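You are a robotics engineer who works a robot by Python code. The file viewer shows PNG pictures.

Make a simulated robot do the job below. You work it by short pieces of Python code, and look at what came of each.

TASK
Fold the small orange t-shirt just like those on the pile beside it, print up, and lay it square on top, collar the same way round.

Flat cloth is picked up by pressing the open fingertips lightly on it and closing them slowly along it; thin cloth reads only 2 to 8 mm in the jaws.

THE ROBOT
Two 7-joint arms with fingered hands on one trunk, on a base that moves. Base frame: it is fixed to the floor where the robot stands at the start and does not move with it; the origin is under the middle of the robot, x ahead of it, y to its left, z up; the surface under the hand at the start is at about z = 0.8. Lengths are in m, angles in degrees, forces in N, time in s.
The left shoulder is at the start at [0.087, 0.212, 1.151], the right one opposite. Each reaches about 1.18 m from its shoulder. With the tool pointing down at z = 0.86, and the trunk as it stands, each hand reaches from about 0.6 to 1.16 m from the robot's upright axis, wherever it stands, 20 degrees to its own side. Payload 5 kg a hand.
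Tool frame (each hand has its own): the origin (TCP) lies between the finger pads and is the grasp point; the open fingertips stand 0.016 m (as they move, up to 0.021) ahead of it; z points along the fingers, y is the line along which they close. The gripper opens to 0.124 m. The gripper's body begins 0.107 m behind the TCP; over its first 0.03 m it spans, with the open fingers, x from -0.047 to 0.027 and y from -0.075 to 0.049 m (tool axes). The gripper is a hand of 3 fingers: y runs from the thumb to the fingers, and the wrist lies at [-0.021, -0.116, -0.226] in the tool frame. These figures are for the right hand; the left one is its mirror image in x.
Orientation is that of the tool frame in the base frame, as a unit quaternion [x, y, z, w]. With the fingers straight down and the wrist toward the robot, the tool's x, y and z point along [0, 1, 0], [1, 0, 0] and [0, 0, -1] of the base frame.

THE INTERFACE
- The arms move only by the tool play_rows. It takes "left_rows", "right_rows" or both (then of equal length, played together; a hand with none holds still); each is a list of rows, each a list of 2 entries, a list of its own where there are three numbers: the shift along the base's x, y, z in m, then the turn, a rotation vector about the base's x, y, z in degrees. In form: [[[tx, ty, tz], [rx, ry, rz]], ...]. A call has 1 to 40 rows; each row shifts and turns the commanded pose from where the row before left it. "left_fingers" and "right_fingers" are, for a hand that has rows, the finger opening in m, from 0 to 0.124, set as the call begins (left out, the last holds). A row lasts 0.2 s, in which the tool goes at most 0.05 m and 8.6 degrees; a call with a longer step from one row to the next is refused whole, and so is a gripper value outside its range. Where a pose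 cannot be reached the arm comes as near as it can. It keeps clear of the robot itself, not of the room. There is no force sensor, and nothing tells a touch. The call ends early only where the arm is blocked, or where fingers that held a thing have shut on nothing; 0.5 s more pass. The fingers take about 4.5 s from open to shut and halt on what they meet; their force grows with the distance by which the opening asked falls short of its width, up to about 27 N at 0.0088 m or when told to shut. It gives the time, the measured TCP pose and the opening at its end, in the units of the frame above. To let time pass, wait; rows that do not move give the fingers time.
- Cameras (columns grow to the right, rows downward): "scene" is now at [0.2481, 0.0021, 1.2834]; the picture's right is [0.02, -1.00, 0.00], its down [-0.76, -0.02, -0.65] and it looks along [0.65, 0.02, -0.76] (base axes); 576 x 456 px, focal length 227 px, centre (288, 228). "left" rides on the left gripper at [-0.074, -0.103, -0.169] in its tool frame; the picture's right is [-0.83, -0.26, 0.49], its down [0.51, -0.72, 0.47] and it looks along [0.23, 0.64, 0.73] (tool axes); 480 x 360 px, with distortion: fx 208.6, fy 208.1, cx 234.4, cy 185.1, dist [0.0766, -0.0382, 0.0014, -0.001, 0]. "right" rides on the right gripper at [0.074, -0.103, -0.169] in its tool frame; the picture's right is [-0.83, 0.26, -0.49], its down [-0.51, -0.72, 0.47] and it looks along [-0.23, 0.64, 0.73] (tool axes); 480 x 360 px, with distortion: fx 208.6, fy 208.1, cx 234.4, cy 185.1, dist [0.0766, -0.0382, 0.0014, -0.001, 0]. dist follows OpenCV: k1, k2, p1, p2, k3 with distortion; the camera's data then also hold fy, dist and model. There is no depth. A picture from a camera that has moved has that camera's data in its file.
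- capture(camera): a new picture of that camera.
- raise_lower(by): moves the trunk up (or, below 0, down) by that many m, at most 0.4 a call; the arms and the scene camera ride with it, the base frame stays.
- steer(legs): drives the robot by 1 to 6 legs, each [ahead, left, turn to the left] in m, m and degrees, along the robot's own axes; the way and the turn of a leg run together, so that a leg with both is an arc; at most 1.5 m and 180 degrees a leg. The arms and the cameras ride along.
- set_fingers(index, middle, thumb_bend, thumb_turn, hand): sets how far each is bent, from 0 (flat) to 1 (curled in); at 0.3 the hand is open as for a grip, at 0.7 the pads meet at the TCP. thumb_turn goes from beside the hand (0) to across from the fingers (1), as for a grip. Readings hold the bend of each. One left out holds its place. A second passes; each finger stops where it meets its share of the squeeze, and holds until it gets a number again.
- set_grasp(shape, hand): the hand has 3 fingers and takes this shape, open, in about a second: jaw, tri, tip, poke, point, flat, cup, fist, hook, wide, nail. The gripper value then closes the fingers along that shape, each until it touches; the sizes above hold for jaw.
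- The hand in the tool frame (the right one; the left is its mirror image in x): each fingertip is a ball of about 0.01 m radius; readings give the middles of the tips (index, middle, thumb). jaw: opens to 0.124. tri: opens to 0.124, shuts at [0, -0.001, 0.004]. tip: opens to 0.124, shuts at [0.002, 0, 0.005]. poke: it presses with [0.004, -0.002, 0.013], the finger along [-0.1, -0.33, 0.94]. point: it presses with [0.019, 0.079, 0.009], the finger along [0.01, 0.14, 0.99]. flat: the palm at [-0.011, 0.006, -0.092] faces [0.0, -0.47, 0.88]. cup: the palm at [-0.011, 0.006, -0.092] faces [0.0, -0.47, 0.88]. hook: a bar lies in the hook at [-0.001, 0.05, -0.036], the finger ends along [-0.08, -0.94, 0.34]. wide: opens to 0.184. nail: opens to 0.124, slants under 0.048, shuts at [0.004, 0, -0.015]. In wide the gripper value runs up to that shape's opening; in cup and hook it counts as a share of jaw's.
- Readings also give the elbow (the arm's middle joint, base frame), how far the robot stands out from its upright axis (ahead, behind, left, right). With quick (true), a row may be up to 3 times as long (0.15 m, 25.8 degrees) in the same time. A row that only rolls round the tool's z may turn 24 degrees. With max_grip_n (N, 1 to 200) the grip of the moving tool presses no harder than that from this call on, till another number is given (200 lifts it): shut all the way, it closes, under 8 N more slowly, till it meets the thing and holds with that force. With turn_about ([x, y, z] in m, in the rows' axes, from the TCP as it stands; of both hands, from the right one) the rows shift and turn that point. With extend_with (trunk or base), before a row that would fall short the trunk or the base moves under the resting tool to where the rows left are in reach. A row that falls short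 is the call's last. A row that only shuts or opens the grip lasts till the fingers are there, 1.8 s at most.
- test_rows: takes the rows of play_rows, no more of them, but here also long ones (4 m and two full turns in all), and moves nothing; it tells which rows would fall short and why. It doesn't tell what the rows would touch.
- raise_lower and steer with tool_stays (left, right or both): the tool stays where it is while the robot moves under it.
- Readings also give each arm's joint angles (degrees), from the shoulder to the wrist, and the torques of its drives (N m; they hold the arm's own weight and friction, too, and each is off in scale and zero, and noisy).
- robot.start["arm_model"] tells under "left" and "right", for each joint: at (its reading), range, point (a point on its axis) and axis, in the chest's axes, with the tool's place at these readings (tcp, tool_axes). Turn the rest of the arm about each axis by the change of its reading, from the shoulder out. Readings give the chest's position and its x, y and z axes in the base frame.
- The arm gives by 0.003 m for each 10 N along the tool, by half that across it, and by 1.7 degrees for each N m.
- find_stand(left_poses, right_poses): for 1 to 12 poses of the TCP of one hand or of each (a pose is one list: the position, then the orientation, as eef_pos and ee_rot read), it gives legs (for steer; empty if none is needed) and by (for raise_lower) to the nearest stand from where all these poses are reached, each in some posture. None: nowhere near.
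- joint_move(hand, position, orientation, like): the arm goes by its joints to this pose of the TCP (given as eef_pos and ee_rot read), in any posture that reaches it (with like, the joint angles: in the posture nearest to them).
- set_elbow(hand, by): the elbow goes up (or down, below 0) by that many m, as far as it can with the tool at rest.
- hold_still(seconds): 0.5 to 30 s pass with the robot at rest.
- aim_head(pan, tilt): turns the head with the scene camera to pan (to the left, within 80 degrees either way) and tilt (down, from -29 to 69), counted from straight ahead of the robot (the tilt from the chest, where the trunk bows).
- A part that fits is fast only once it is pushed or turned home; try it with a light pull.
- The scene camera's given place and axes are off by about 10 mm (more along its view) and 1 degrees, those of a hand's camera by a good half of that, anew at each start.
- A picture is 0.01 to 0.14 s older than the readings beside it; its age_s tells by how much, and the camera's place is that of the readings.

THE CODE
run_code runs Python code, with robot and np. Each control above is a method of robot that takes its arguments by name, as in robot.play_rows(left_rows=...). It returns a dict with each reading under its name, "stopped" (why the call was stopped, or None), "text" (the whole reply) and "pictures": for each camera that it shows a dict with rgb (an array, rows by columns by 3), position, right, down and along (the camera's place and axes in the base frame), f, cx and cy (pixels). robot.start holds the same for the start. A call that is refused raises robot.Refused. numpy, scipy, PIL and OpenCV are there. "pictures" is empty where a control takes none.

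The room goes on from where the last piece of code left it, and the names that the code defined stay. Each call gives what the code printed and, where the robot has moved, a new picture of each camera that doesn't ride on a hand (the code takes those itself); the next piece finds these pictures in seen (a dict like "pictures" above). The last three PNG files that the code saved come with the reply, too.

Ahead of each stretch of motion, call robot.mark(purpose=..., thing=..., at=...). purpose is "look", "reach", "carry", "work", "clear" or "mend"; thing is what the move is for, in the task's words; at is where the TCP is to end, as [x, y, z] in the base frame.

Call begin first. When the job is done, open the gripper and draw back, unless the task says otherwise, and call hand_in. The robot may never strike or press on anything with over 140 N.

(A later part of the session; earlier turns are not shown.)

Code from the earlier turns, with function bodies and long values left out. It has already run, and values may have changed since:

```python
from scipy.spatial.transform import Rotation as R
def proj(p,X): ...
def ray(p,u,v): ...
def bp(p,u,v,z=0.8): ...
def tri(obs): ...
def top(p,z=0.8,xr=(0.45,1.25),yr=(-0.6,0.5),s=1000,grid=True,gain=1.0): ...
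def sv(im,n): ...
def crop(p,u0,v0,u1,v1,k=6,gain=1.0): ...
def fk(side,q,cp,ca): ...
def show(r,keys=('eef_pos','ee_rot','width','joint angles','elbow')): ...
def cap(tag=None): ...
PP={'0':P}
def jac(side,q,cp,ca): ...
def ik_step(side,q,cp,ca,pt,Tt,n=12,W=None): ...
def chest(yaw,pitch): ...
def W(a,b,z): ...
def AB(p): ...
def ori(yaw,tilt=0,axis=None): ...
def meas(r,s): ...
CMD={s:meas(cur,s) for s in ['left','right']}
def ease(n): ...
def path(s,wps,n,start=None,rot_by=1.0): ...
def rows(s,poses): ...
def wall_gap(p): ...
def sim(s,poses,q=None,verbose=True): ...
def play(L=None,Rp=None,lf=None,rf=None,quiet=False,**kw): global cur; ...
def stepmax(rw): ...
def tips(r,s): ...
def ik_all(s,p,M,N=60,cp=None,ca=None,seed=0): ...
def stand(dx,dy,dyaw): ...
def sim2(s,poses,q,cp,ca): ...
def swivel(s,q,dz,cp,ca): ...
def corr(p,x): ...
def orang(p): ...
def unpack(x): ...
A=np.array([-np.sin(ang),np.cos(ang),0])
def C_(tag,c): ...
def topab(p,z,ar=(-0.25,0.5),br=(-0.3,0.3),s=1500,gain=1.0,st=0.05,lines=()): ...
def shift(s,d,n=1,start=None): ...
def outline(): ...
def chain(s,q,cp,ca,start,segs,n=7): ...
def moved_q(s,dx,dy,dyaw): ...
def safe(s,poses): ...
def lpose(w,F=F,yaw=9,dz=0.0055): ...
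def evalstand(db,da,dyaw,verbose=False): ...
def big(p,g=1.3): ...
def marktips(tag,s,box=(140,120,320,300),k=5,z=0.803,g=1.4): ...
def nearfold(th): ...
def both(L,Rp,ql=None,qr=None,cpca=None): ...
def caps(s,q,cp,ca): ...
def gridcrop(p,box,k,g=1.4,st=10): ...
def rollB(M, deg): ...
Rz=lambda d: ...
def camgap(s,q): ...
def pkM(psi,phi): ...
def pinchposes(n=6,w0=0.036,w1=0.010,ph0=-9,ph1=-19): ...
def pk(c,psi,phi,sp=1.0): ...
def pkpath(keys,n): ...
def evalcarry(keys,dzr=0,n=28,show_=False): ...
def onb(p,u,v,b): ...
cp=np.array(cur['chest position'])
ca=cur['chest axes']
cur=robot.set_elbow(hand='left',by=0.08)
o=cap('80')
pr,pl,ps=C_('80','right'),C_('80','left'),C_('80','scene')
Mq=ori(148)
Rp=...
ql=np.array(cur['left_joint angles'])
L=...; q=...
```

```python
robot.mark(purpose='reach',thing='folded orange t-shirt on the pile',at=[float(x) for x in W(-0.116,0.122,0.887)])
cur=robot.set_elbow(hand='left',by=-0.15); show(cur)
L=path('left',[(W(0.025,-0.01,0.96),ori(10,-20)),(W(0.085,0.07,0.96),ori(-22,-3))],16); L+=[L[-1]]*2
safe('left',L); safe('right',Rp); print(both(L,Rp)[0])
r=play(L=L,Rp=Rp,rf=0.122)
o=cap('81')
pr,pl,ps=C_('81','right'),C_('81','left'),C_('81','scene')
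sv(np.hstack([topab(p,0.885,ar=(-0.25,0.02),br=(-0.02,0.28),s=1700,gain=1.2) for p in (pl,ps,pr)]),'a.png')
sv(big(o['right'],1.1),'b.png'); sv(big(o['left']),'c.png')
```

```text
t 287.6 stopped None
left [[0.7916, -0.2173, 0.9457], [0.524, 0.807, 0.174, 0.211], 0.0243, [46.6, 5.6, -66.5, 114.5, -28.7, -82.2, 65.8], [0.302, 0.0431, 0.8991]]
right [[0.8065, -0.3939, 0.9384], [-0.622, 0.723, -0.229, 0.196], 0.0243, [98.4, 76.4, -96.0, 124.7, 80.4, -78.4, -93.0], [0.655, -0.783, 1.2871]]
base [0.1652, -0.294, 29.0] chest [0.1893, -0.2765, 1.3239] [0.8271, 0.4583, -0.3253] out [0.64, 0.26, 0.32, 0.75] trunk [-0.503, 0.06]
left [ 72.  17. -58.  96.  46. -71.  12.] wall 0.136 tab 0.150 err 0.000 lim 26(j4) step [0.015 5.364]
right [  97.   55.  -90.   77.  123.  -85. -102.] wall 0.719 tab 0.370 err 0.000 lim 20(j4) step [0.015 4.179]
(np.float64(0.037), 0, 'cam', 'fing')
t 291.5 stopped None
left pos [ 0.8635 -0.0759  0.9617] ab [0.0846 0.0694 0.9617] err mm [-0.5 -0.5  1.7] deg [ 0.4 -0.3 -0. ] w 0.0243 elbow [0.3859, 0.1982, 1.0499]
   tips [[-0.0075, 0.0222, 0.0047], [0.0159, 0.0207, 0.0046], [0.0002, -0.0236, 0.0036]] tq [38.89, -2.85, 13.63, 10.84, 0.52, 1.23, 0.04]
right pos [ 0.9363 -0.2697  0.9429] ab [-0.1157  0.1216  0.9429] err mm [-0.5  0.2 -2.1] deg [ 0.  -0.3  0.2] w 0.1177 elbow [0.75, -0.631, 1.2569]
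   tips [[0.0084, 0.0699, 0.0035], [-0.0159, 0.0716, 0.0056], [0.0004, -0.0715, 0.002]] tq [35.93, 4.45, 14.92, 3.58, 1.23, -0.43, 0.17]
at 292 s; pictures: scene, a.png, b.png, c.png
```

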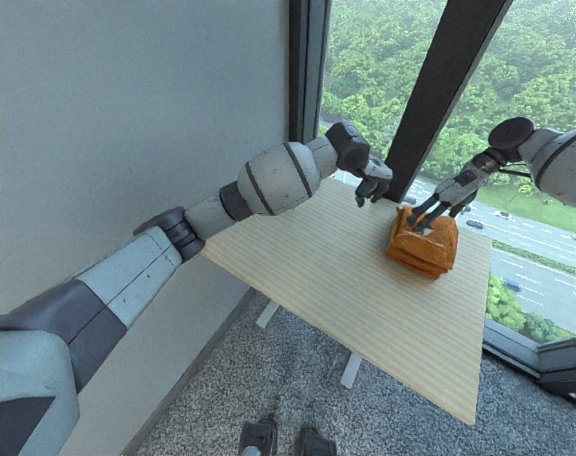

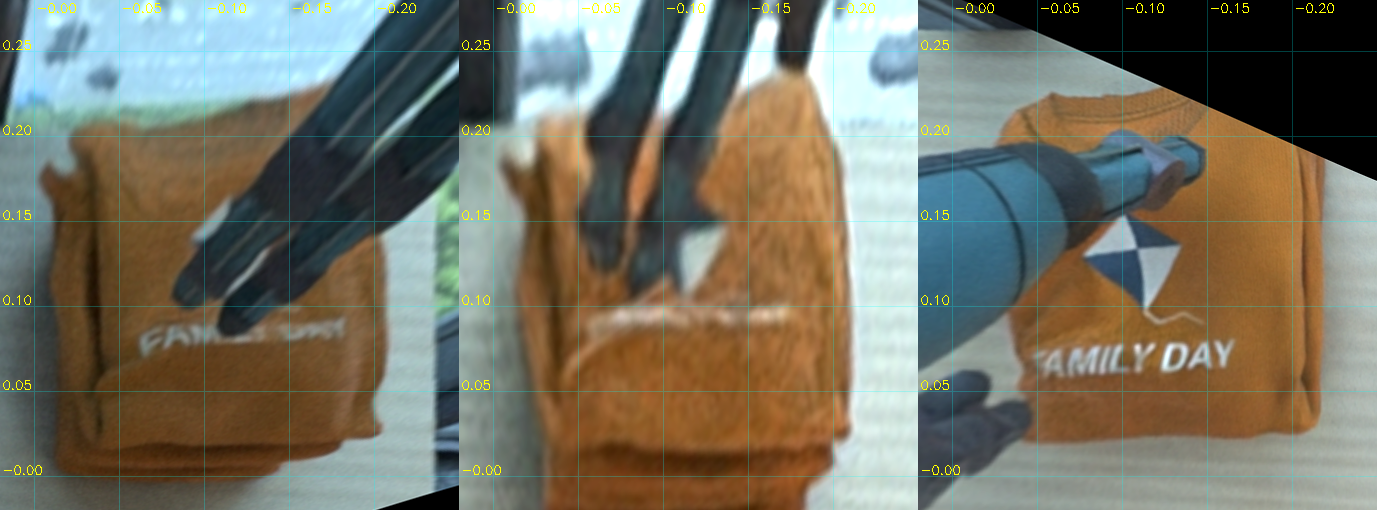

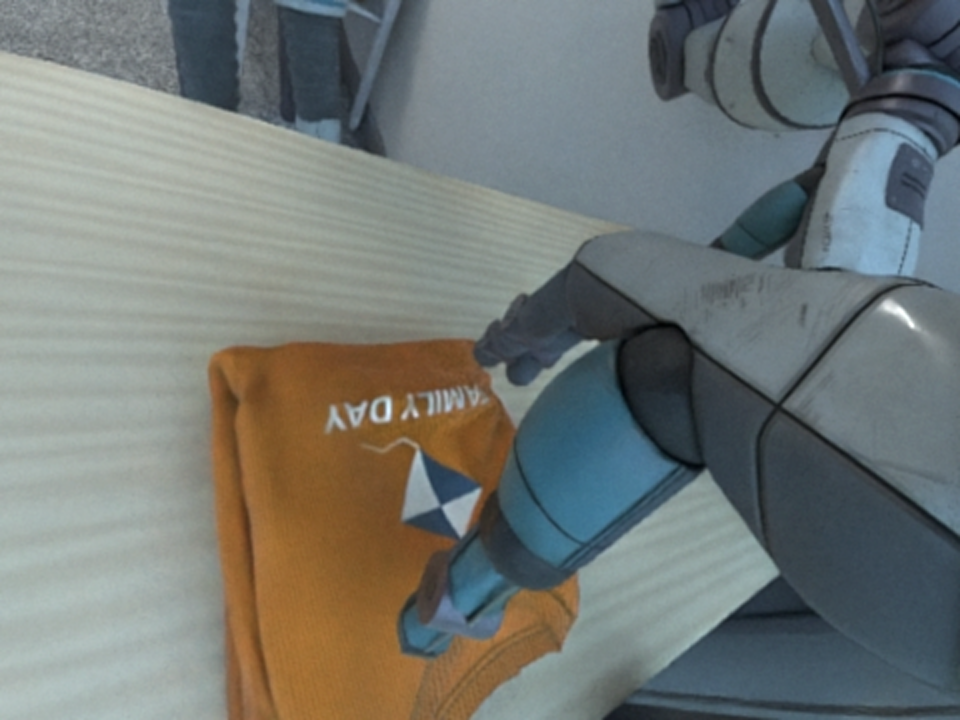

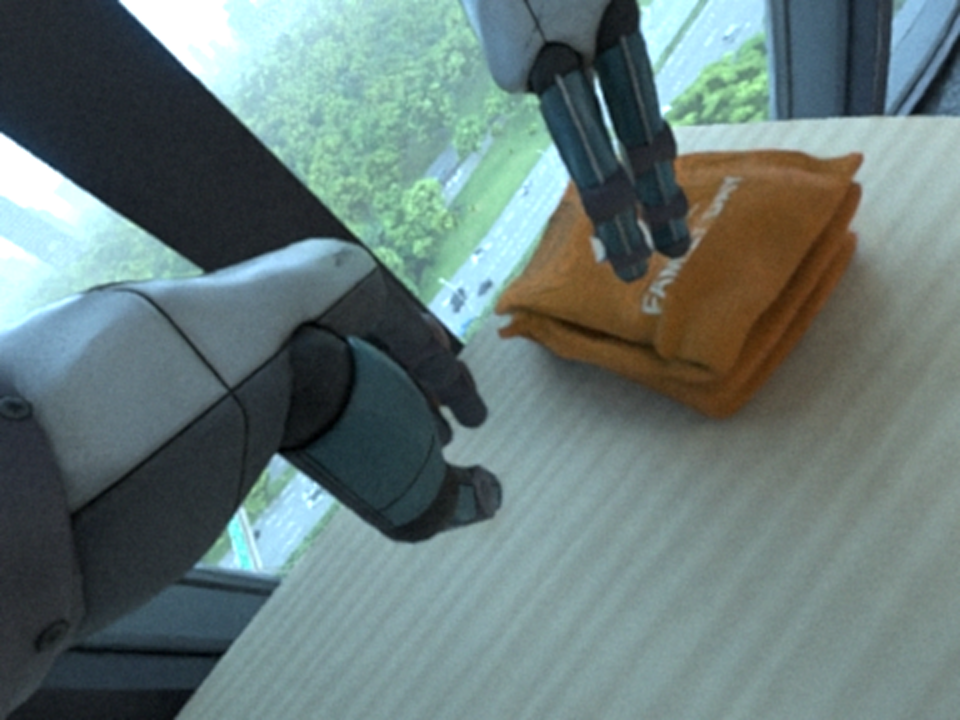

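```python
robot.mark(purpose='work',thing='square and pat the folded orange t-shirt on the pile',at=[float(x) for x in W(-0.121,0.126,0.886)])
Rp=path('right',[(W(-0.116,0.122,0.90),Mq),(W(-0.116,0.122,0.8865),Mq)],8)
safe('right',Rp)
r=play(Rp=Rp)
print([AB(t).round(4) for t in tips(cur,'right')])
o=cap('82')
pr,pl,ps=C_('82','right'),C_('82','left'),C_('82','scene')
sv(np.hstack([topab(p,0.88,ar=(-0.25,0.02),br=(-0.02,0.28),s=1700,gain=1.2) for p in (pl,ps,pr)]),'a.png')
sv(gridcrop(pl,(235,50,445,220),5,1.5),'c.png')
```

```text
right [  94.   53.  -91.   74.  122.  -82. -105.] wall 0.719 tab 0.312 err 0.000 lim 30(j6) step [0.011 0.   ]
t 293.5 stopped None
left pos [ 0.8635 -0.0766  0.962 ] ab [0.0839 0.0694 0.962 ] err mm [-0.5 -1.2  2. ] deg [ 0.4 -0.3 -0. ] w 0.0243 elbow [0.387, 0.1971, 1.0489]
   tips [[-0.0075, 0.0222, 0.0047], [0.0159, 0.0207, 0.0046], [0.0002, -0.0236, 0.0036]] tq [39.29, -5.02, 14.31, 10.85, 0.33, 1.19, -0.12]
right pos [ 0.9357 -0.2692  0.8869] ab [-0.1152  0.121   0.8869] err mm [-1.1  0.7  0.4] deg [ 0.2 -0.3  0.2] w 0.1164 elbow [0.75, -0.621, 1.233]
   tips [[0.0084, 0.0699, 0.0035], [-0.0158, 0.0708, 0.0042], [0.0004, -0.0715, 0.002]] tq [33.56, 5.43, 12.34, 3.35, 0.64, -0.3, 0.09]
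[array([-0.0789,  0.0607,  0.8832]), array([-0.0593,  0.0748,  0.8826]), array([-0.1594,  0.1772,  0.8851])]
at 294 s; pictures: scene, a.png, c.png
```

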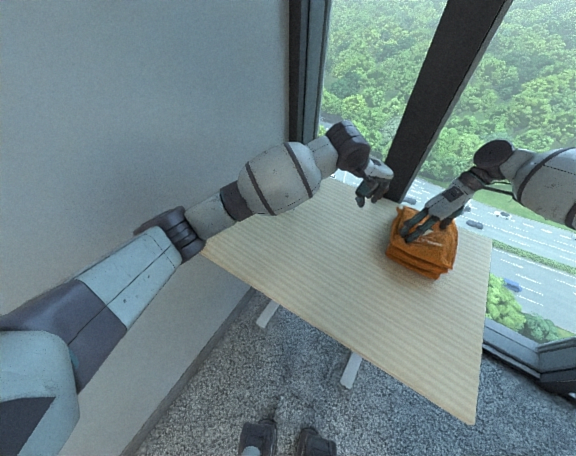

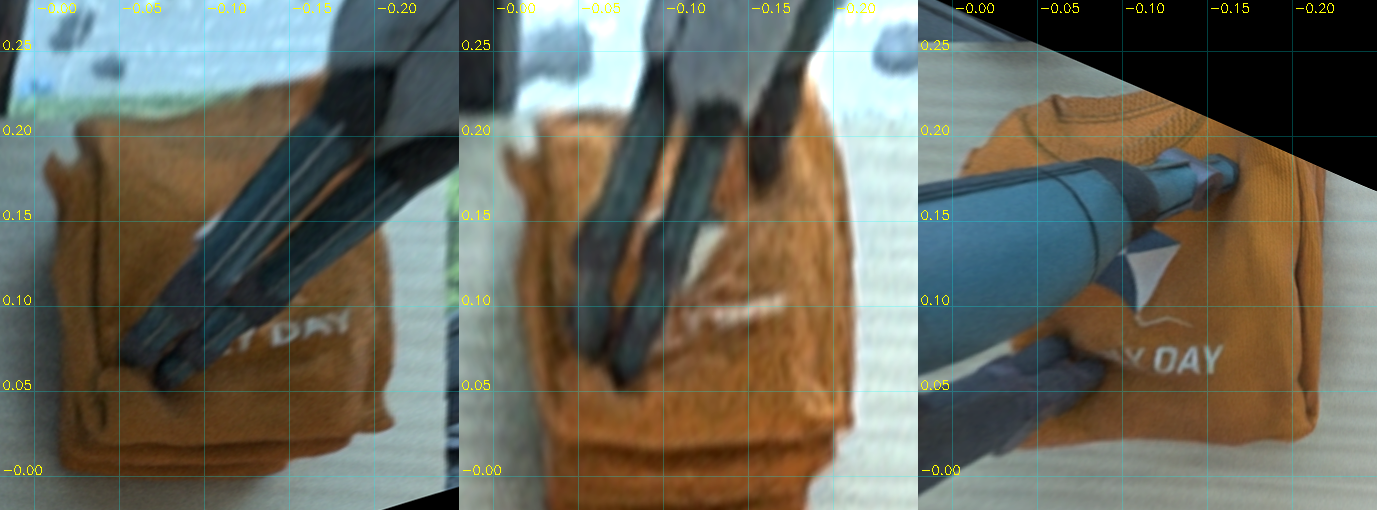

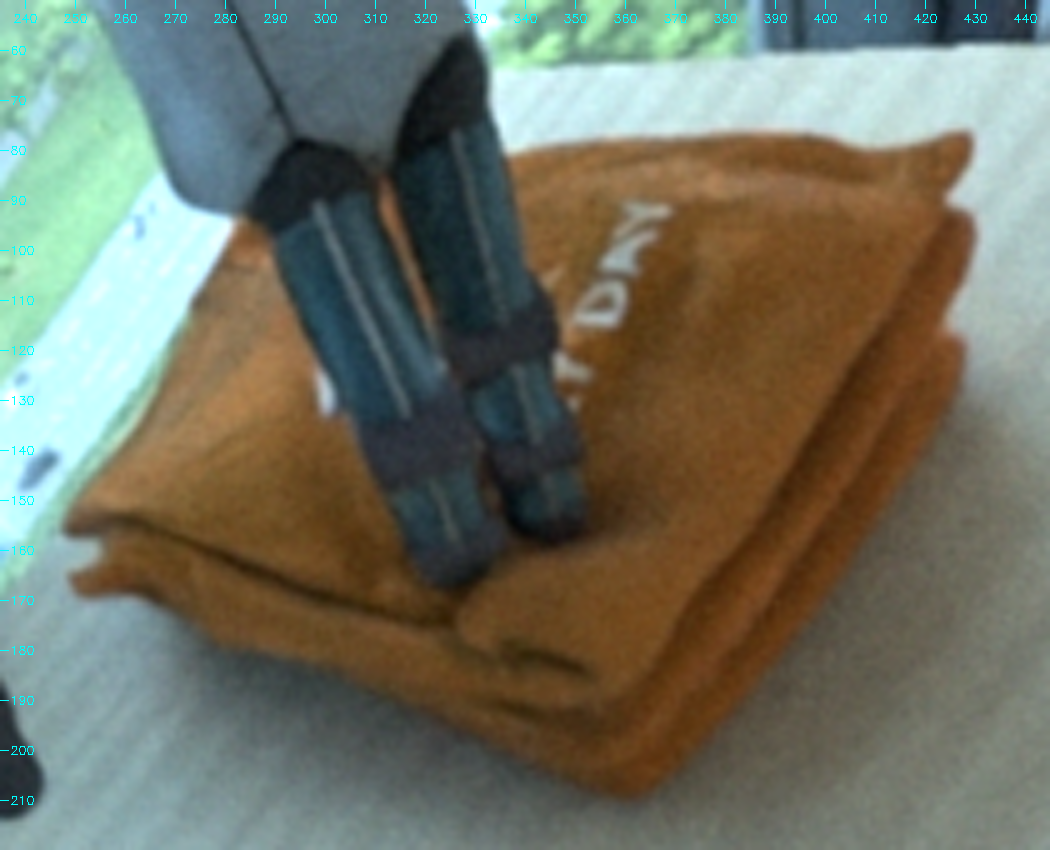

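```python
Rp=path('right',[(W(-0.122,0.126,0.886),ori(143))],6)
safe('right',Rp)
r=play(Rp=Rp)
o=cap('83')
pr,pl,ps=C_('83','right'),C_('83','left'),C_('83','scene')
sv(np.hstack([topab(p,0.88,ar=(-0.25,0.02),br=(-0.02,0.28),s=1700,gain=1.2) for p in (pl,ps,pr)]),'a.png')
sv(gridcrop(pl,(235,50,445,220),5,1.5),'c.png')
```

```text
right [  94.   54.  -91.   74.  123.  -79. -102.] wall 0.720 tab 0.311 err 0.000 lim 33(j6) step [0.002 1.204]
t 295.2 stopped None
left pos [ 0.8637 -0.0765  0.9621] ab [0.084  0.0696 0.9621] err mm [-0.3 -1.1  2.1] deg [ 0.4 -0.3 -0. ] w 0.0243 elbow [0.386, 0.197, 1.05]
   tips [[-0.0075, 0.0222, 0.0047], [0.0159, 0.0207, 0.0046], [0.0002, -0.0236, 0.0036]] tq [40.12, -3.2, 13.7, 11.36, 0.45, 1.19, -0.14]
right pos [ 0.9405 -0.2743  0.8865] ab [-0.1208  0.1253  0.8865] err mm [-0.9  1.2  0.5] deg [ 0.4 -0.1  0.2] w 0.111 elbow [0.746, -0.6301, 1.236]
   tips [[0.0089, 0.0718, 0.0037], [-0.0146, 0.0702, 0.0048], [0.0, -0.0669, 0.0016]] tq [32.88, 6.36, 12.53, 3.01, 0.53, -0.12, 0.24]
at 296 s; pictures: scene, a.png, c.png
```

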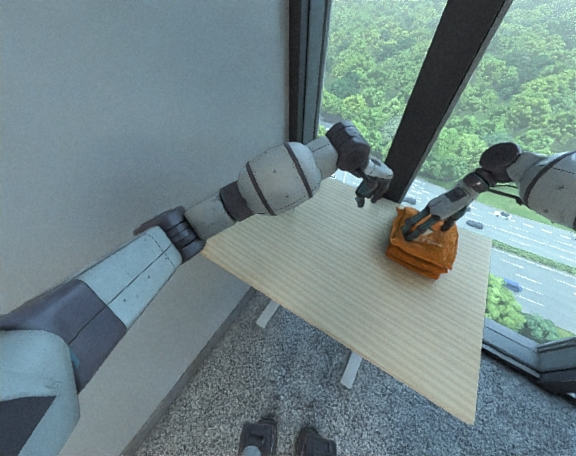

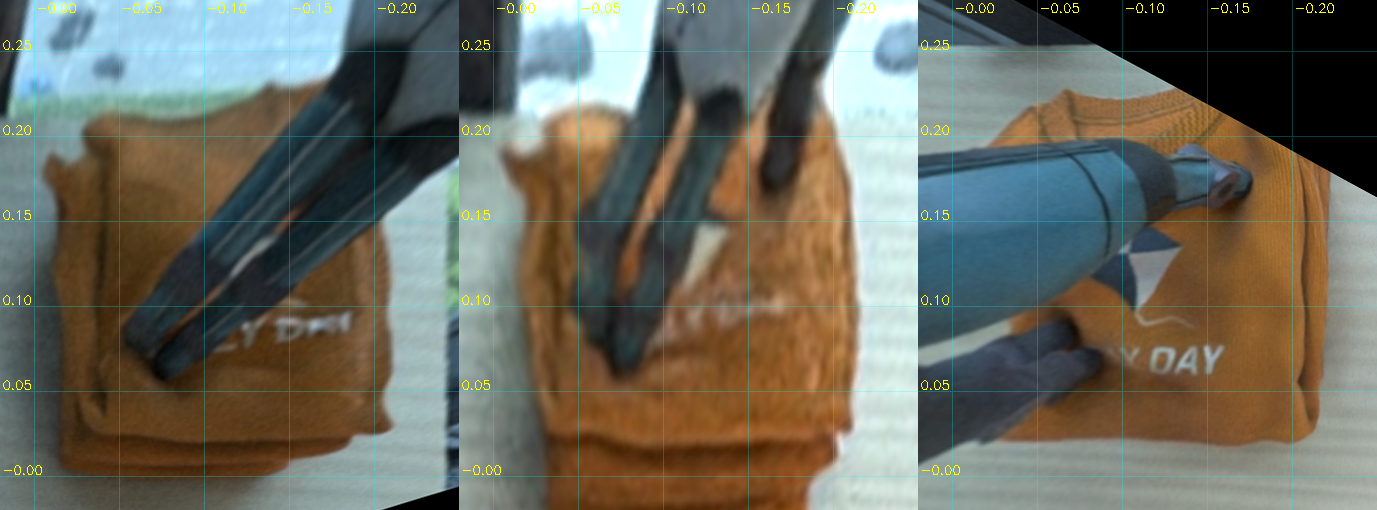

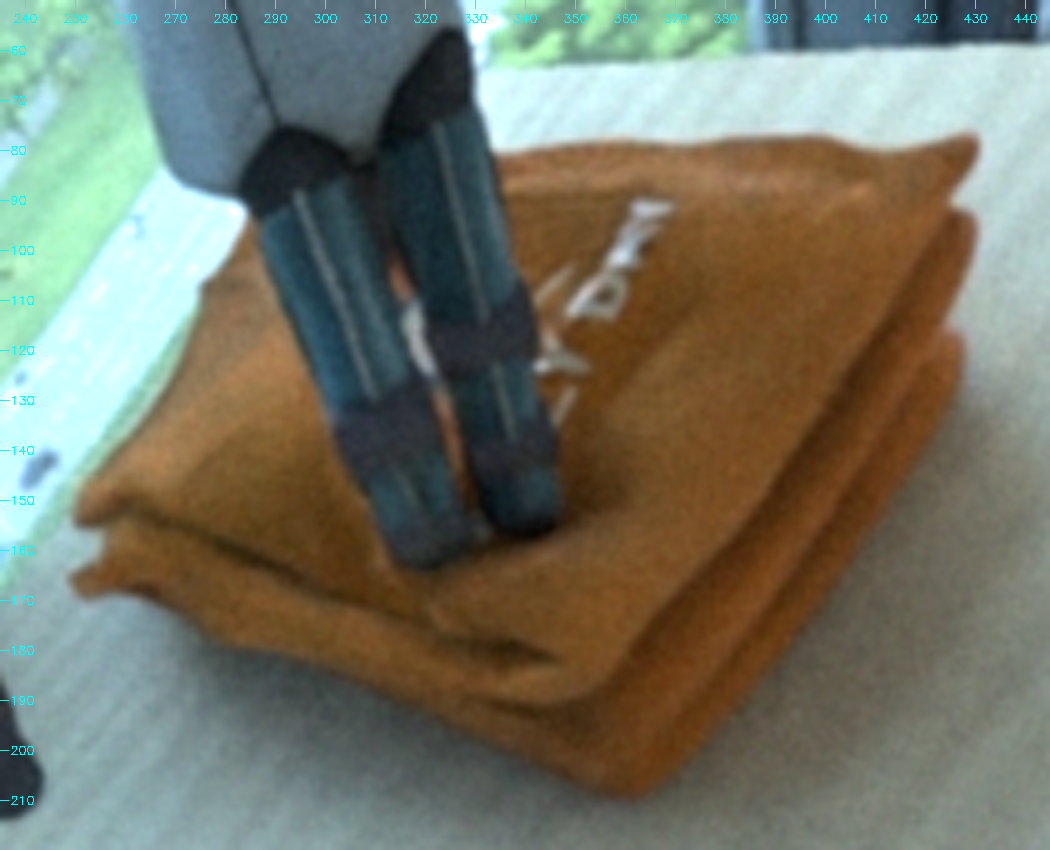

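```python
Mn=ori(13)
Rp=path('right',[(W(-0.122,0.126,0.92),ori(143)),(W(-0.19,0.14,0.97),ori(128)),(W(-0.27,0.15,0.985),ori(112))],14)
L=path('left',[(W(0.05,0.13,0.93),ori(0)),(W(0.022,0.153,0.879),Mn)],12); L=[CMD['left']]*2+L
Ln=path('left',[(W(-0.017,0.153,0.879),Mn)],6,start=L[-1])
safe('left',L+Ln); q=safe('right',Rp); print(both(L,Rp)[0],camgap('right',q))
robot.mark(purpose='reach',thing='left edge of the folded orange t-shirt on the pile',at=[float(x) for x in L[-1][0]])
r=play(L=L,Rp=Rp,lf=0.04)
print([AB(t).round(4) for t in tips(cur,'left')])
o=cap('84')
pr,pl,ps=C_('84','right'),C_('84','left'),C_('84','scene')
sv(np.hstack([topab(p,0.88,ar=(-0.25,0.04),br=(-0.02,0.28),s=1700,gain=1.2) for p in (pl,ps,pr)]),'a.png')
sv(big(o['right'],1.1),'b.png'); sv(big(o['left']),'c.png')
```

```text
left [ 70.  -3. -62.  75.  17. -77.  47.] wall 0.143 tab 0.230 err 0.000 lim 20(j2) step [0.016 4.969]
right [ 99.  72. -90.  81. 126. -73. -83.] wall 0.734 tab 0.315 err 0.000 lim 35(j6) step [0.026 4.013]
(np.float64(0.117), 4, 'fing', 'fing') (np.float64(0.077), np.float64(0.08))
t 298.8 stopped None
left pos [ 0.9528 -0.1299  0.881 ] ab [0.0216 0.1526 0.881 ] err mm [-0.4 -0.5  2. ] deg [ 0.2  0.1 -0.5] w 0.0397 elbow [0.4529, 0.075, 1.029]
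   tips [[-0.0079, 0.0303, 0.0043], [0.0163, 0.0302, 0.0044], [-0.0002, -0.0309, 0.0029]] tq [40.87, -10.19, 10.49, 13.07, -0.31, 1.01, -0.3]
right pos [ 0.9795 -0.4192  0.9841] ab [-0.2689  0.1489  0.9841] err mm [-1.2  0.9 -0.9] deg [ 0.2 -0.2  0.3] w 0.1158 elbow [0.6768, -0.758, 1.2839]
   tips [[0.009, 0.0688, 0.0045], [-0.0162, 0.0697, 0.0054], [0.0002, -0.071, 0.0023]] tq [27.34, 5.28, 15.72, 2.17, 1.24, -0.15, 0.1]
[array([0.0172, 0.1836, 0.8766]), array([0.0412, 0.1807, 0.8766]), array([0.0179, 0.1219, 0.8781])]
at 299 s; pictures: scene, a.png, b.png, c.png
```

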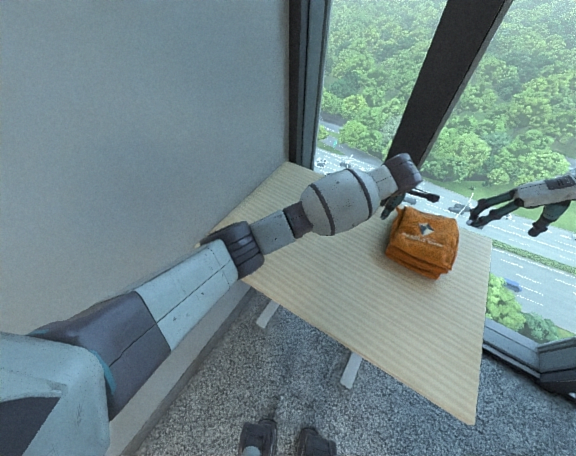

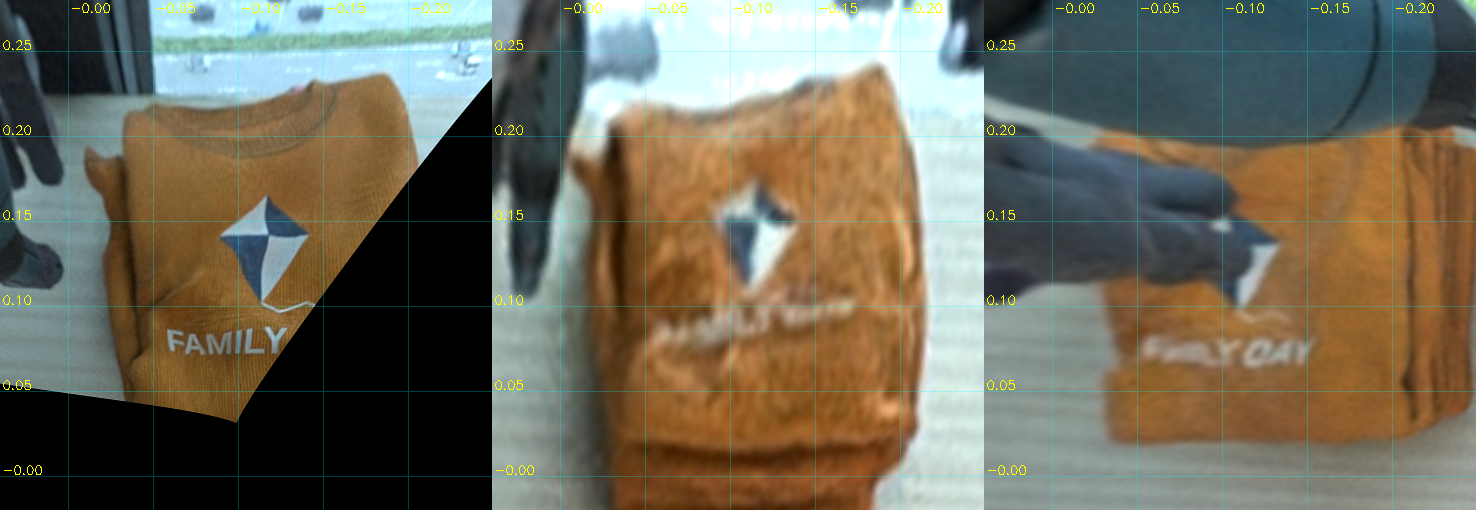

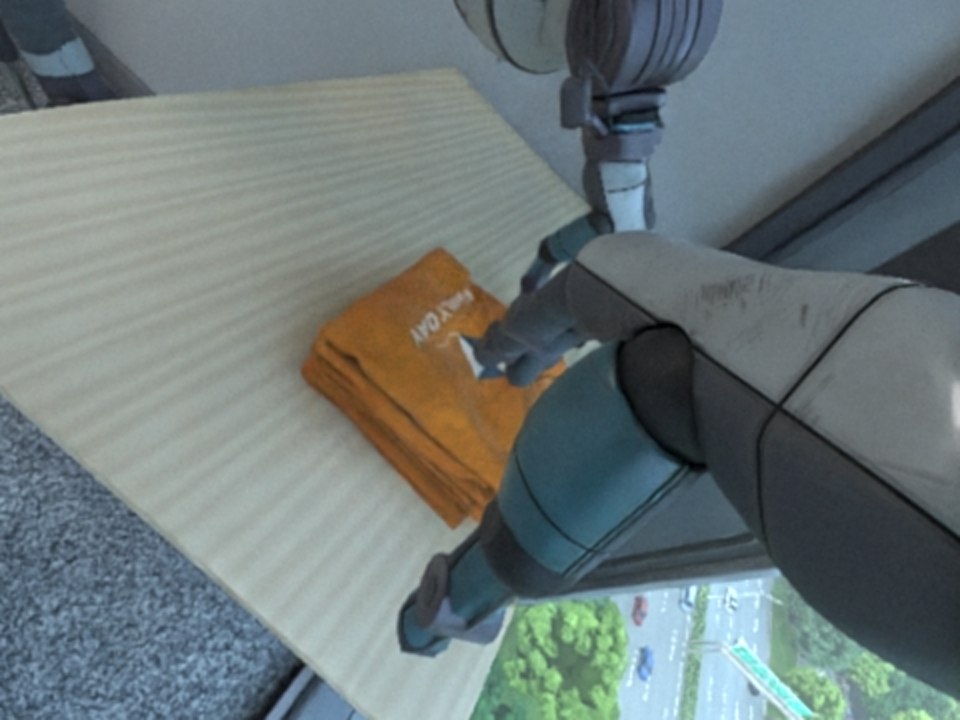

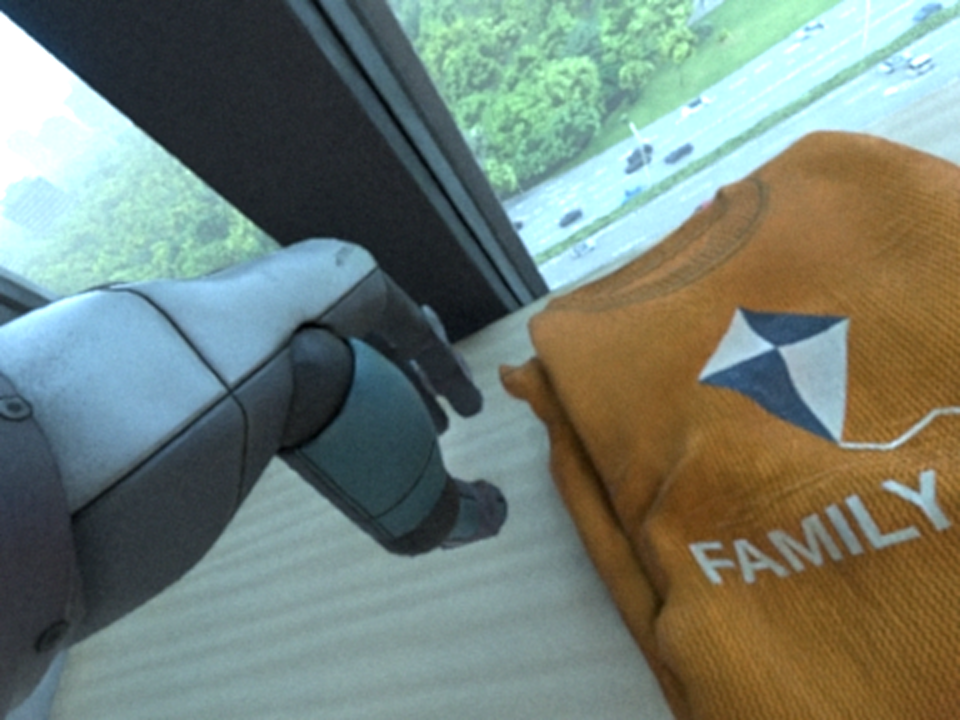

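```python
robot.mark(purpose='work',thing='square the left edge of the folded orange t-shirt on the pile',at=[float(x) for x in W(-0.02,0.152,0.879)])
Ln=path('left',[(W(-0.020,0.152,0.879),Mn)],7)
safe('left',Ln)
r=play(L=Ln)
o=cap('85a'); sv(big(o['left']),'b.png')
robot.mark(purpose='clear',thing='folded orange t-shirt on the pile',at=[float(x) for x in W(0.05,0.13,0.96)])
L=path('left',[(W(0.012,0.152,0.885),Mn),(W(0.05,0.13,0.96),ori(0,-3))],9)
safe('left',L)
r=play(L=L)
o=cap('85')
pr,pl,ps=C_('85','right'),C_('85','left'),C_('85','scene')
sv(np.hstack([topab(p,0.88,ar=(-0.25,0.04),br=(-0.02,0.28),s=1700,gain=1.2) for p in (pl,ps,pr)]),'a.png')
sv(big(o['left']),'c.png')
```

```text
left [ 70.  -4. -62.  76.  16. -78.  47.] wall 0.273 tab 0.228 err 0.000 lim 19(j2) step [0.009 0.   ]
t 300.9 stopped None
left pos [ 0.956  -0.1721  0.8805] ab [-0.0207  0.1514  0.8805] err mm [-0.6 -0.8  1.5] deg [ 0.3  0.2 -0. ] w 0.0397 elbow [0.4742, 0.066, 1.0512]
   tips [[-0.0079, 0.0303, 0.0043], [0.0163, 0.0302, 0.0044], [-0.0002, -0.0309, 0.0029]] tq [40.19, -11.25, 13.39, 12.58, -0.32, 0.97, -0.24]
right pos [ 0.9797 -0.4197  0.9838] ab [-0.2695  0.1491  0.9838] err mm [-1.   0.4 -1.2] deg [ 0.2 -0.2  0.3] w 0.1158 elbow [0.6768, -0.758, 1.2839]
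   tips [[0.009, 0.0688, 0.0045], [-0.0162, 0.0697, 0.0054], [0.0002, -0.071, 0.0023]] tq [26.87, 5.3, 15.58, 2.14, 1.44, -0.06, 0.11]
left [ 77.   9. -64.  88.  32. -74.  37.] wall 0.190 tab 0.250 err 0.000 lim 22(j2) step [0.02  3.044]
t 303.5 stopped None
left pos [ 0.9273 -0.1049  0.9614] ab [0.0491 0.1298 0.9614] err mm [-0.1 -0.9  1.4] deg [ 0.2  0.1 -0.1] w 0.0397 elbow [0.4429, 0.154, 1.0748]
   tips [[-0.0079, 0.0303, 0.0043], [0.0163, 0.0302, 0.0044], [-0.0002, -0.0309, 0.0029]] tq [42.68, -4.78, 13.48, 9.96, -0.11, 0.89, -0.14]
right pos [ 0.9795 -0.4197  0.9837] ab [-0.2694  0.1489  0.9837] err mm [-1.2  0.4 -1.3] deg [ 0.2 -0.2  0.3] w 0.1158 elbow [0.6771, -0.758, 1.285]
   tips [[0.009, 0.0688, 0.0045], [-0.0162, 0.0697, 0.0054], [0.0002, -0.071, 0.0023]] tq [28.03, 5.87, 15.6, 2.98, 1.26, -0.04, 0.17]
at 304 s; pictures: scene, b.png, a.png, c.png
```

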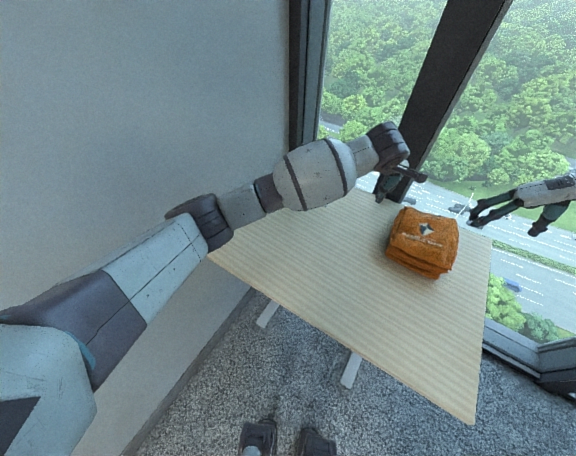

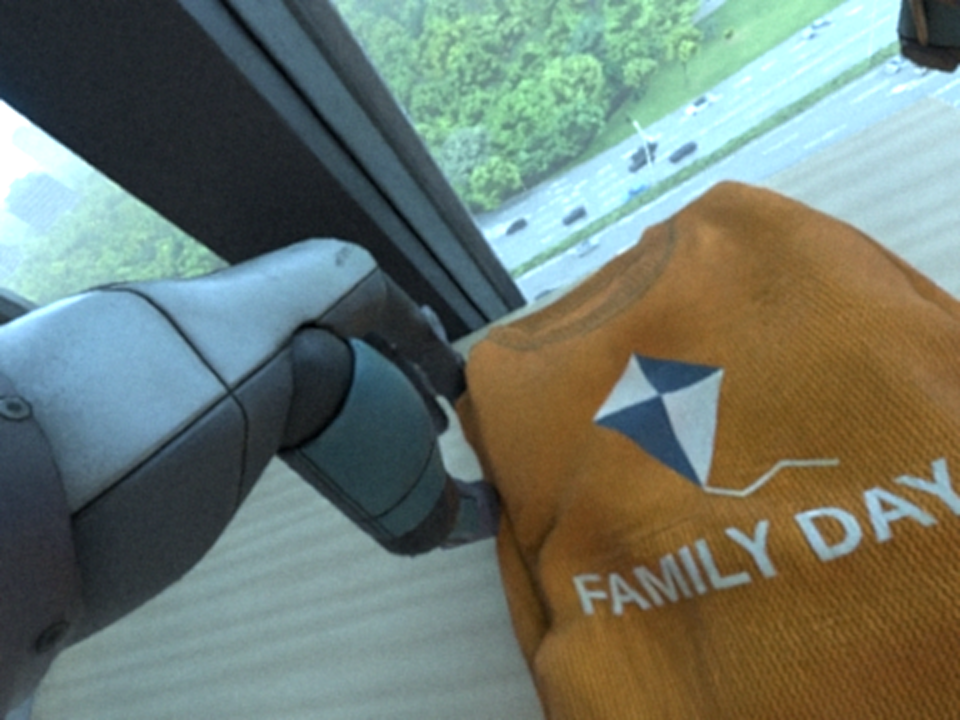

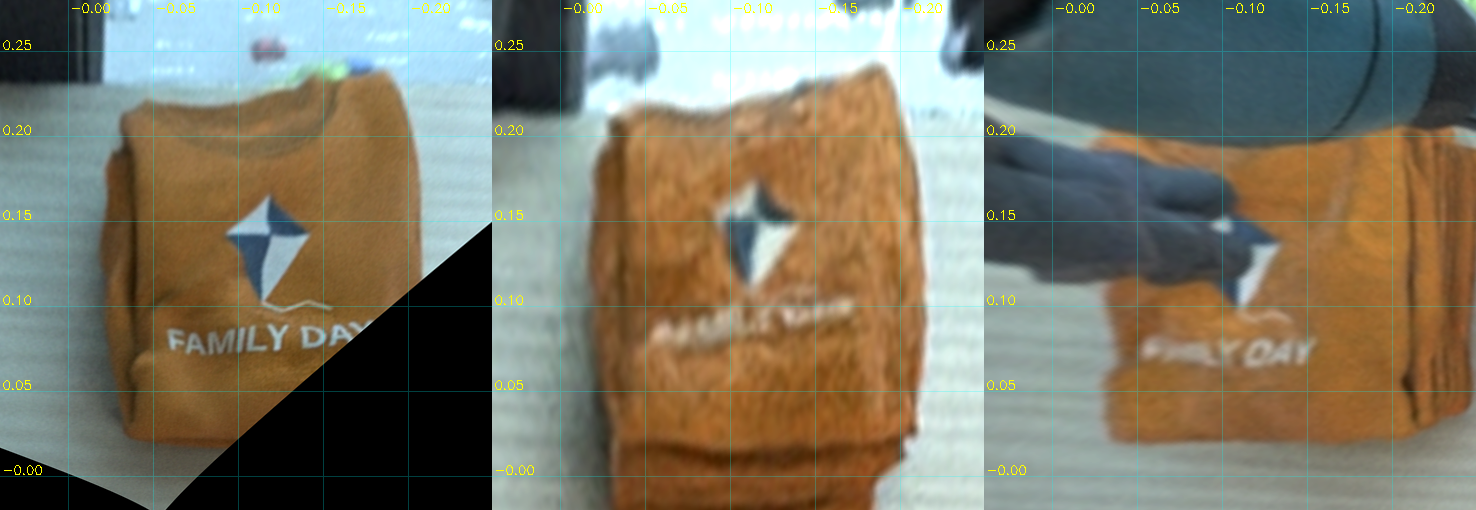

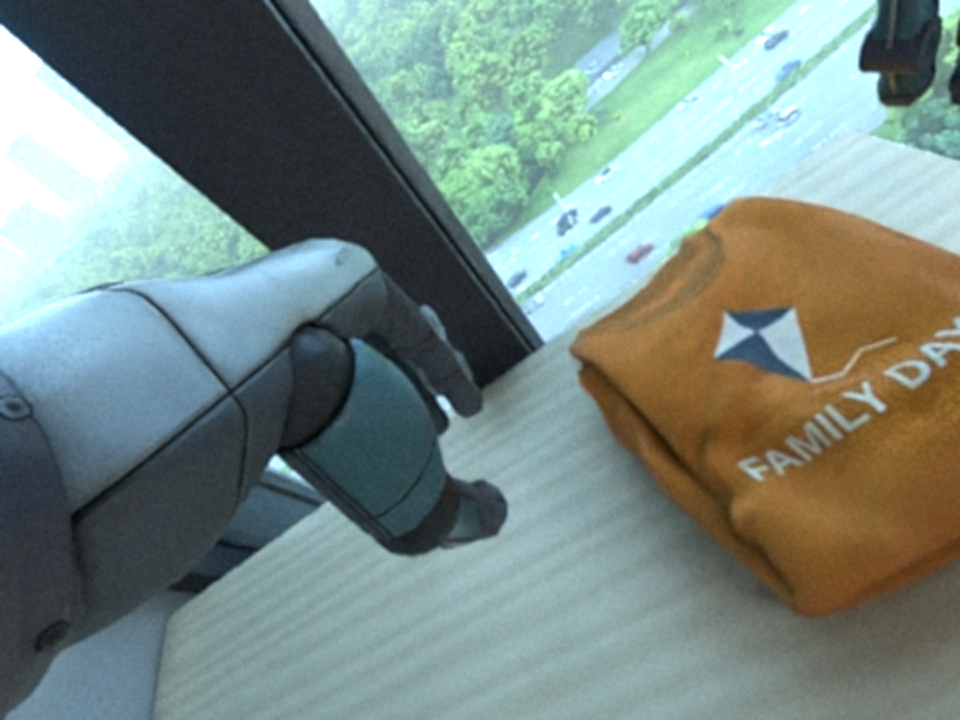

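```python
p84,p85a=C_('84','left'),C_('85a','left')
for nm,obs in [('kite top',[(pl,361.5,155.5),(p85a,318,177),(p84,370,154)]),('kite bot',[(pl,405.5,191),(p85a,352.5,244),(p84,419,221)]),('kite L',[(pl,357,179.5),(p85a,297,210),(p84,349,190.5)]),('kite R',[(pl,397,153),(p85a,361.5,183.5),(p84,425,158.5)]),('left shoulder',[(pl,285,175),(p84,264,163)]),('right neck',[(pl,355,111),(p84,362,93)]),('right shoulder',[(pl,377,98),(p84,412,65),(p85a,364,90)])]:
    X,e=tri(obs); print(nm,AB(X),np.round(np.abs(np.array(e)).max(),1))
sv(gridcrop(pr,(140,110,300,275),6,1.3),'a.png')
sv(np.hstack([crop(PP['62']['scene'],375,195,475,290,6,1.2),crop(PP['85']['scene'],375,195,475,290,6,1.2)]),'b.png')
```

```text
kite top [-0.1158  0.1615  0.8853] 0.7
kite bot [-0.1143  0.1024  0.8786] 0.9
kite L [-0.0887  0.1366  0.8893] 0.9
kite R [-0.1406  0.1401  0.8843] 0.3
left shoulder [-0.0321  0.2156  0.8741] 0.4
right neck [-0.1113  0.1553  0.9595] 8.5
right shoulder [-0.1816  0.2174  0.8954] 3.6
at 304 s; pictures: a.png, b.png
```

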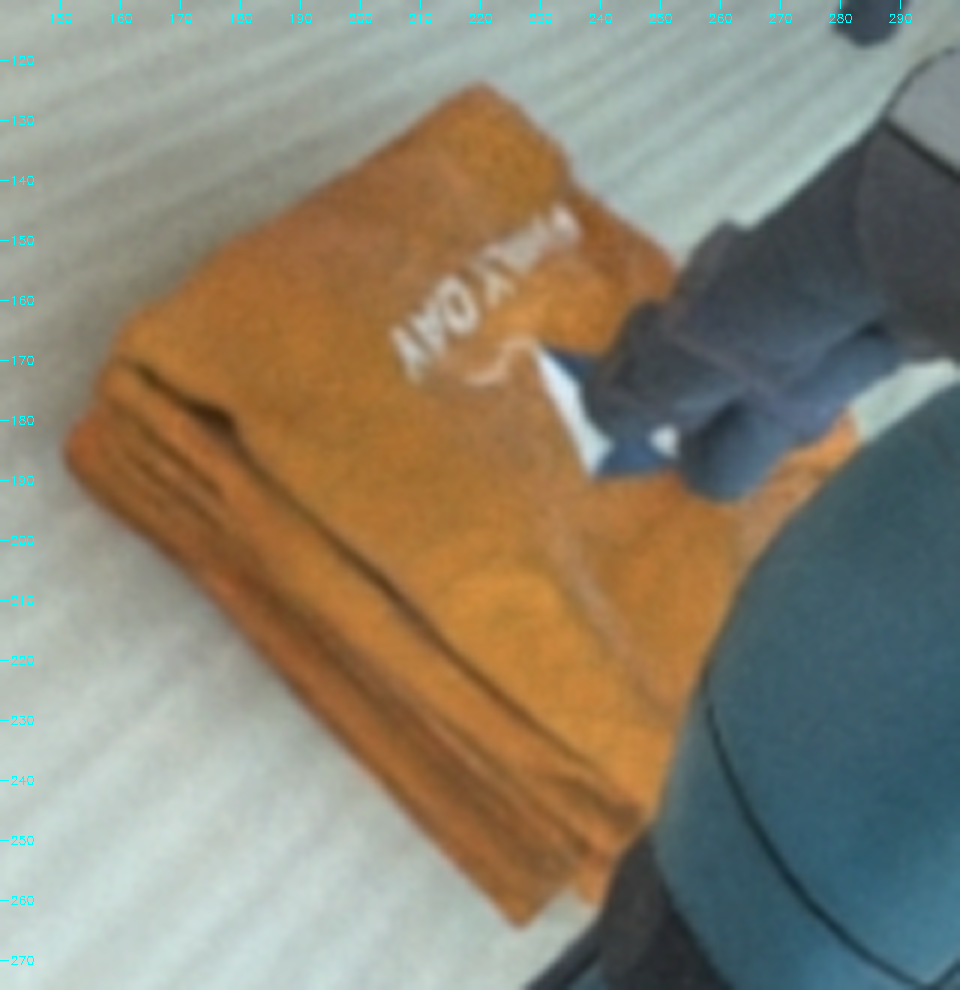

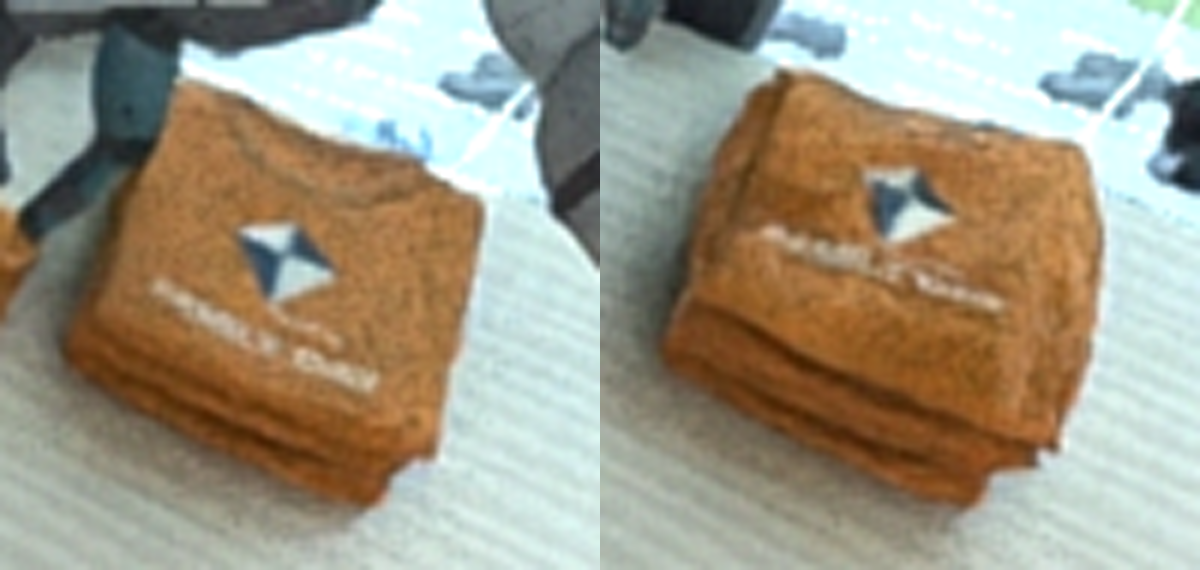

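```python
L=path('left',[(W(0.07,-0.06,1.0),ori(15,-12))],12)
Rp=path('right',[(W(-0.34,-0.03,1.02),ori(90,-8))],12)
try:
    safe('left',L)
except AssertionError:
    L=path('left',[(W(0.06,0.0,1.01),ori(15,-12))],12); safe('left',L)
safe('right',Rp); print(both(L,Rp)[0])
robot.mark(purpose='clear',thing='folded orange t-shirt on the pile',at=[float(x) for x in L[-1][0]])
r=play(L=L,Rp=Rp,lf=0.10)
o=cap('86')
sv(crop(o['scene'],375,195,475,290,8,1.2),'a.png'); sv(big(o['right'],1.1),'b.png'); sv(big(o['left']),'c.png')
```

```text
left [ 66.  21. -64. 125.  13. -94.  61.] wall 0.125 tab 0.229 err 0.000 lim 19(j4) step [0.024 2.165]
right [ 97. 104. -90. 120. 115. -49. -61.] wall 0.781 tab 0.411 err 0.000 lim 24(j4) step [0.024 2.897]
(np.float64(0.226), 0, 'cam', 'fing')
t 306.8 stopped None
left pos [ 0.7361 -0.1051  1.0018] ab [ 0.0689 -0.0603  1.0018] err mm [-0.2 -1.1  1.8] deg [ 0.1 -0.1 -0.4] w 0.0996 elbow [0.3369, 0.21, 1.0172]
   tips [[-0.0086, 0.0587, 0.0044], [0.016, 0.0593, 0.0052], [-0.0004, -0.0605, 0.0026]] tq [32.2, -2.97, 13.15, 9.1, -0.46, 0.8, -0.05]
right pos [ 0.8077 -0.5082  1.0185] ab [-0.3395 -0.0313  1.0185] err mm [-1.3  0.4 -1.5] deg [-0.2  0.   0.1] w 0.1158 elbow [0.4649, -0.9059, 1.3279]
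   tips [[0.009, 0.0688, 0.0045], [-0.0162, 0.0697, 0.0054], [0.0002, -0.071, 0.0023]] tq [7.41, 4.06, 15.19, 3.36, 0.88, 0.85, 0.23]
at 307 s; pictures: scene, a.png, b.png, c.png
```

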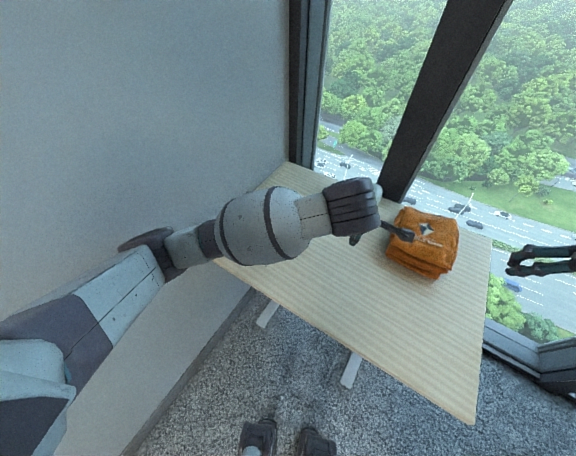

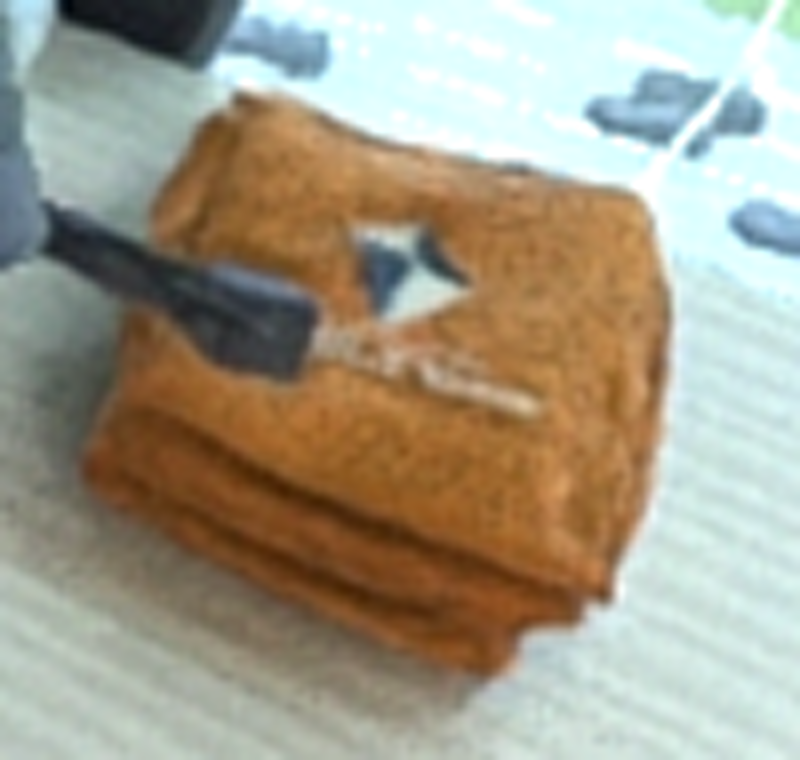

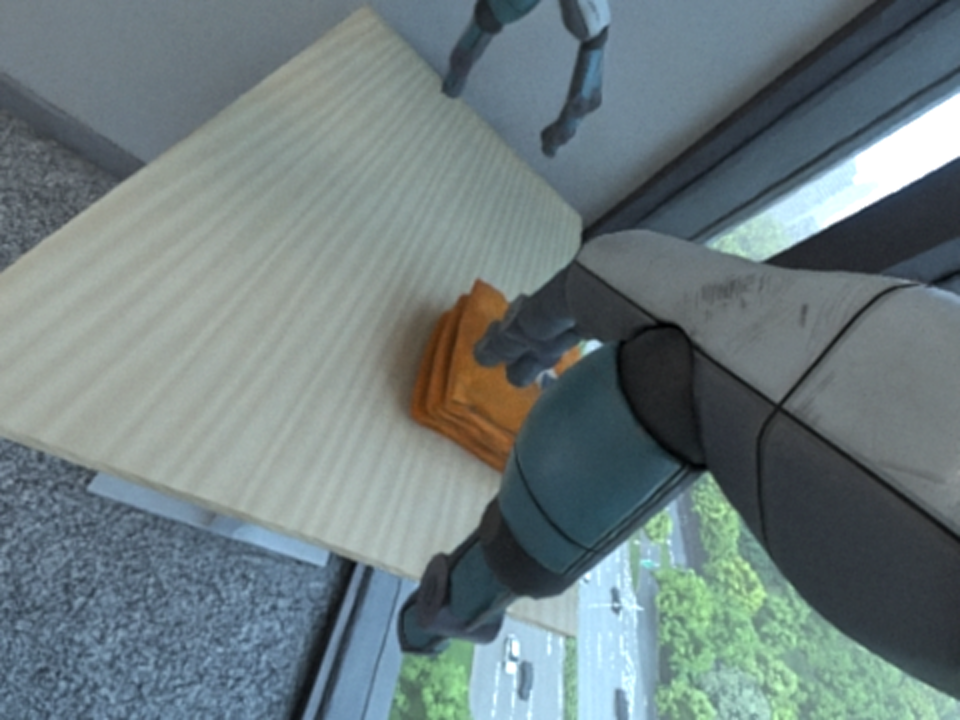

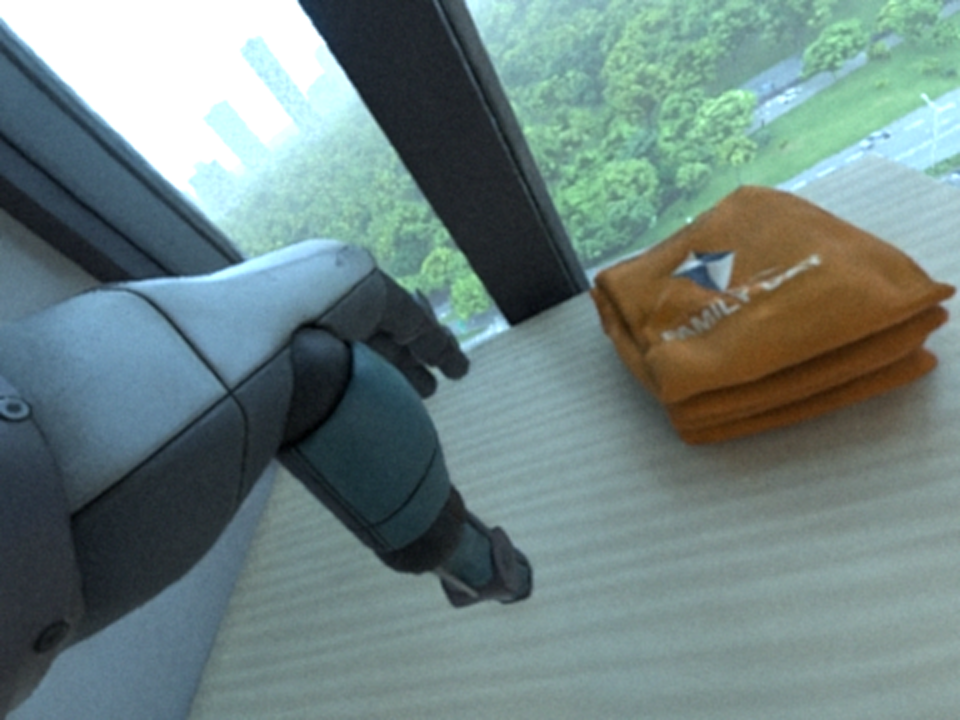

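Request:
hand_in()

```text
Handed in.
```

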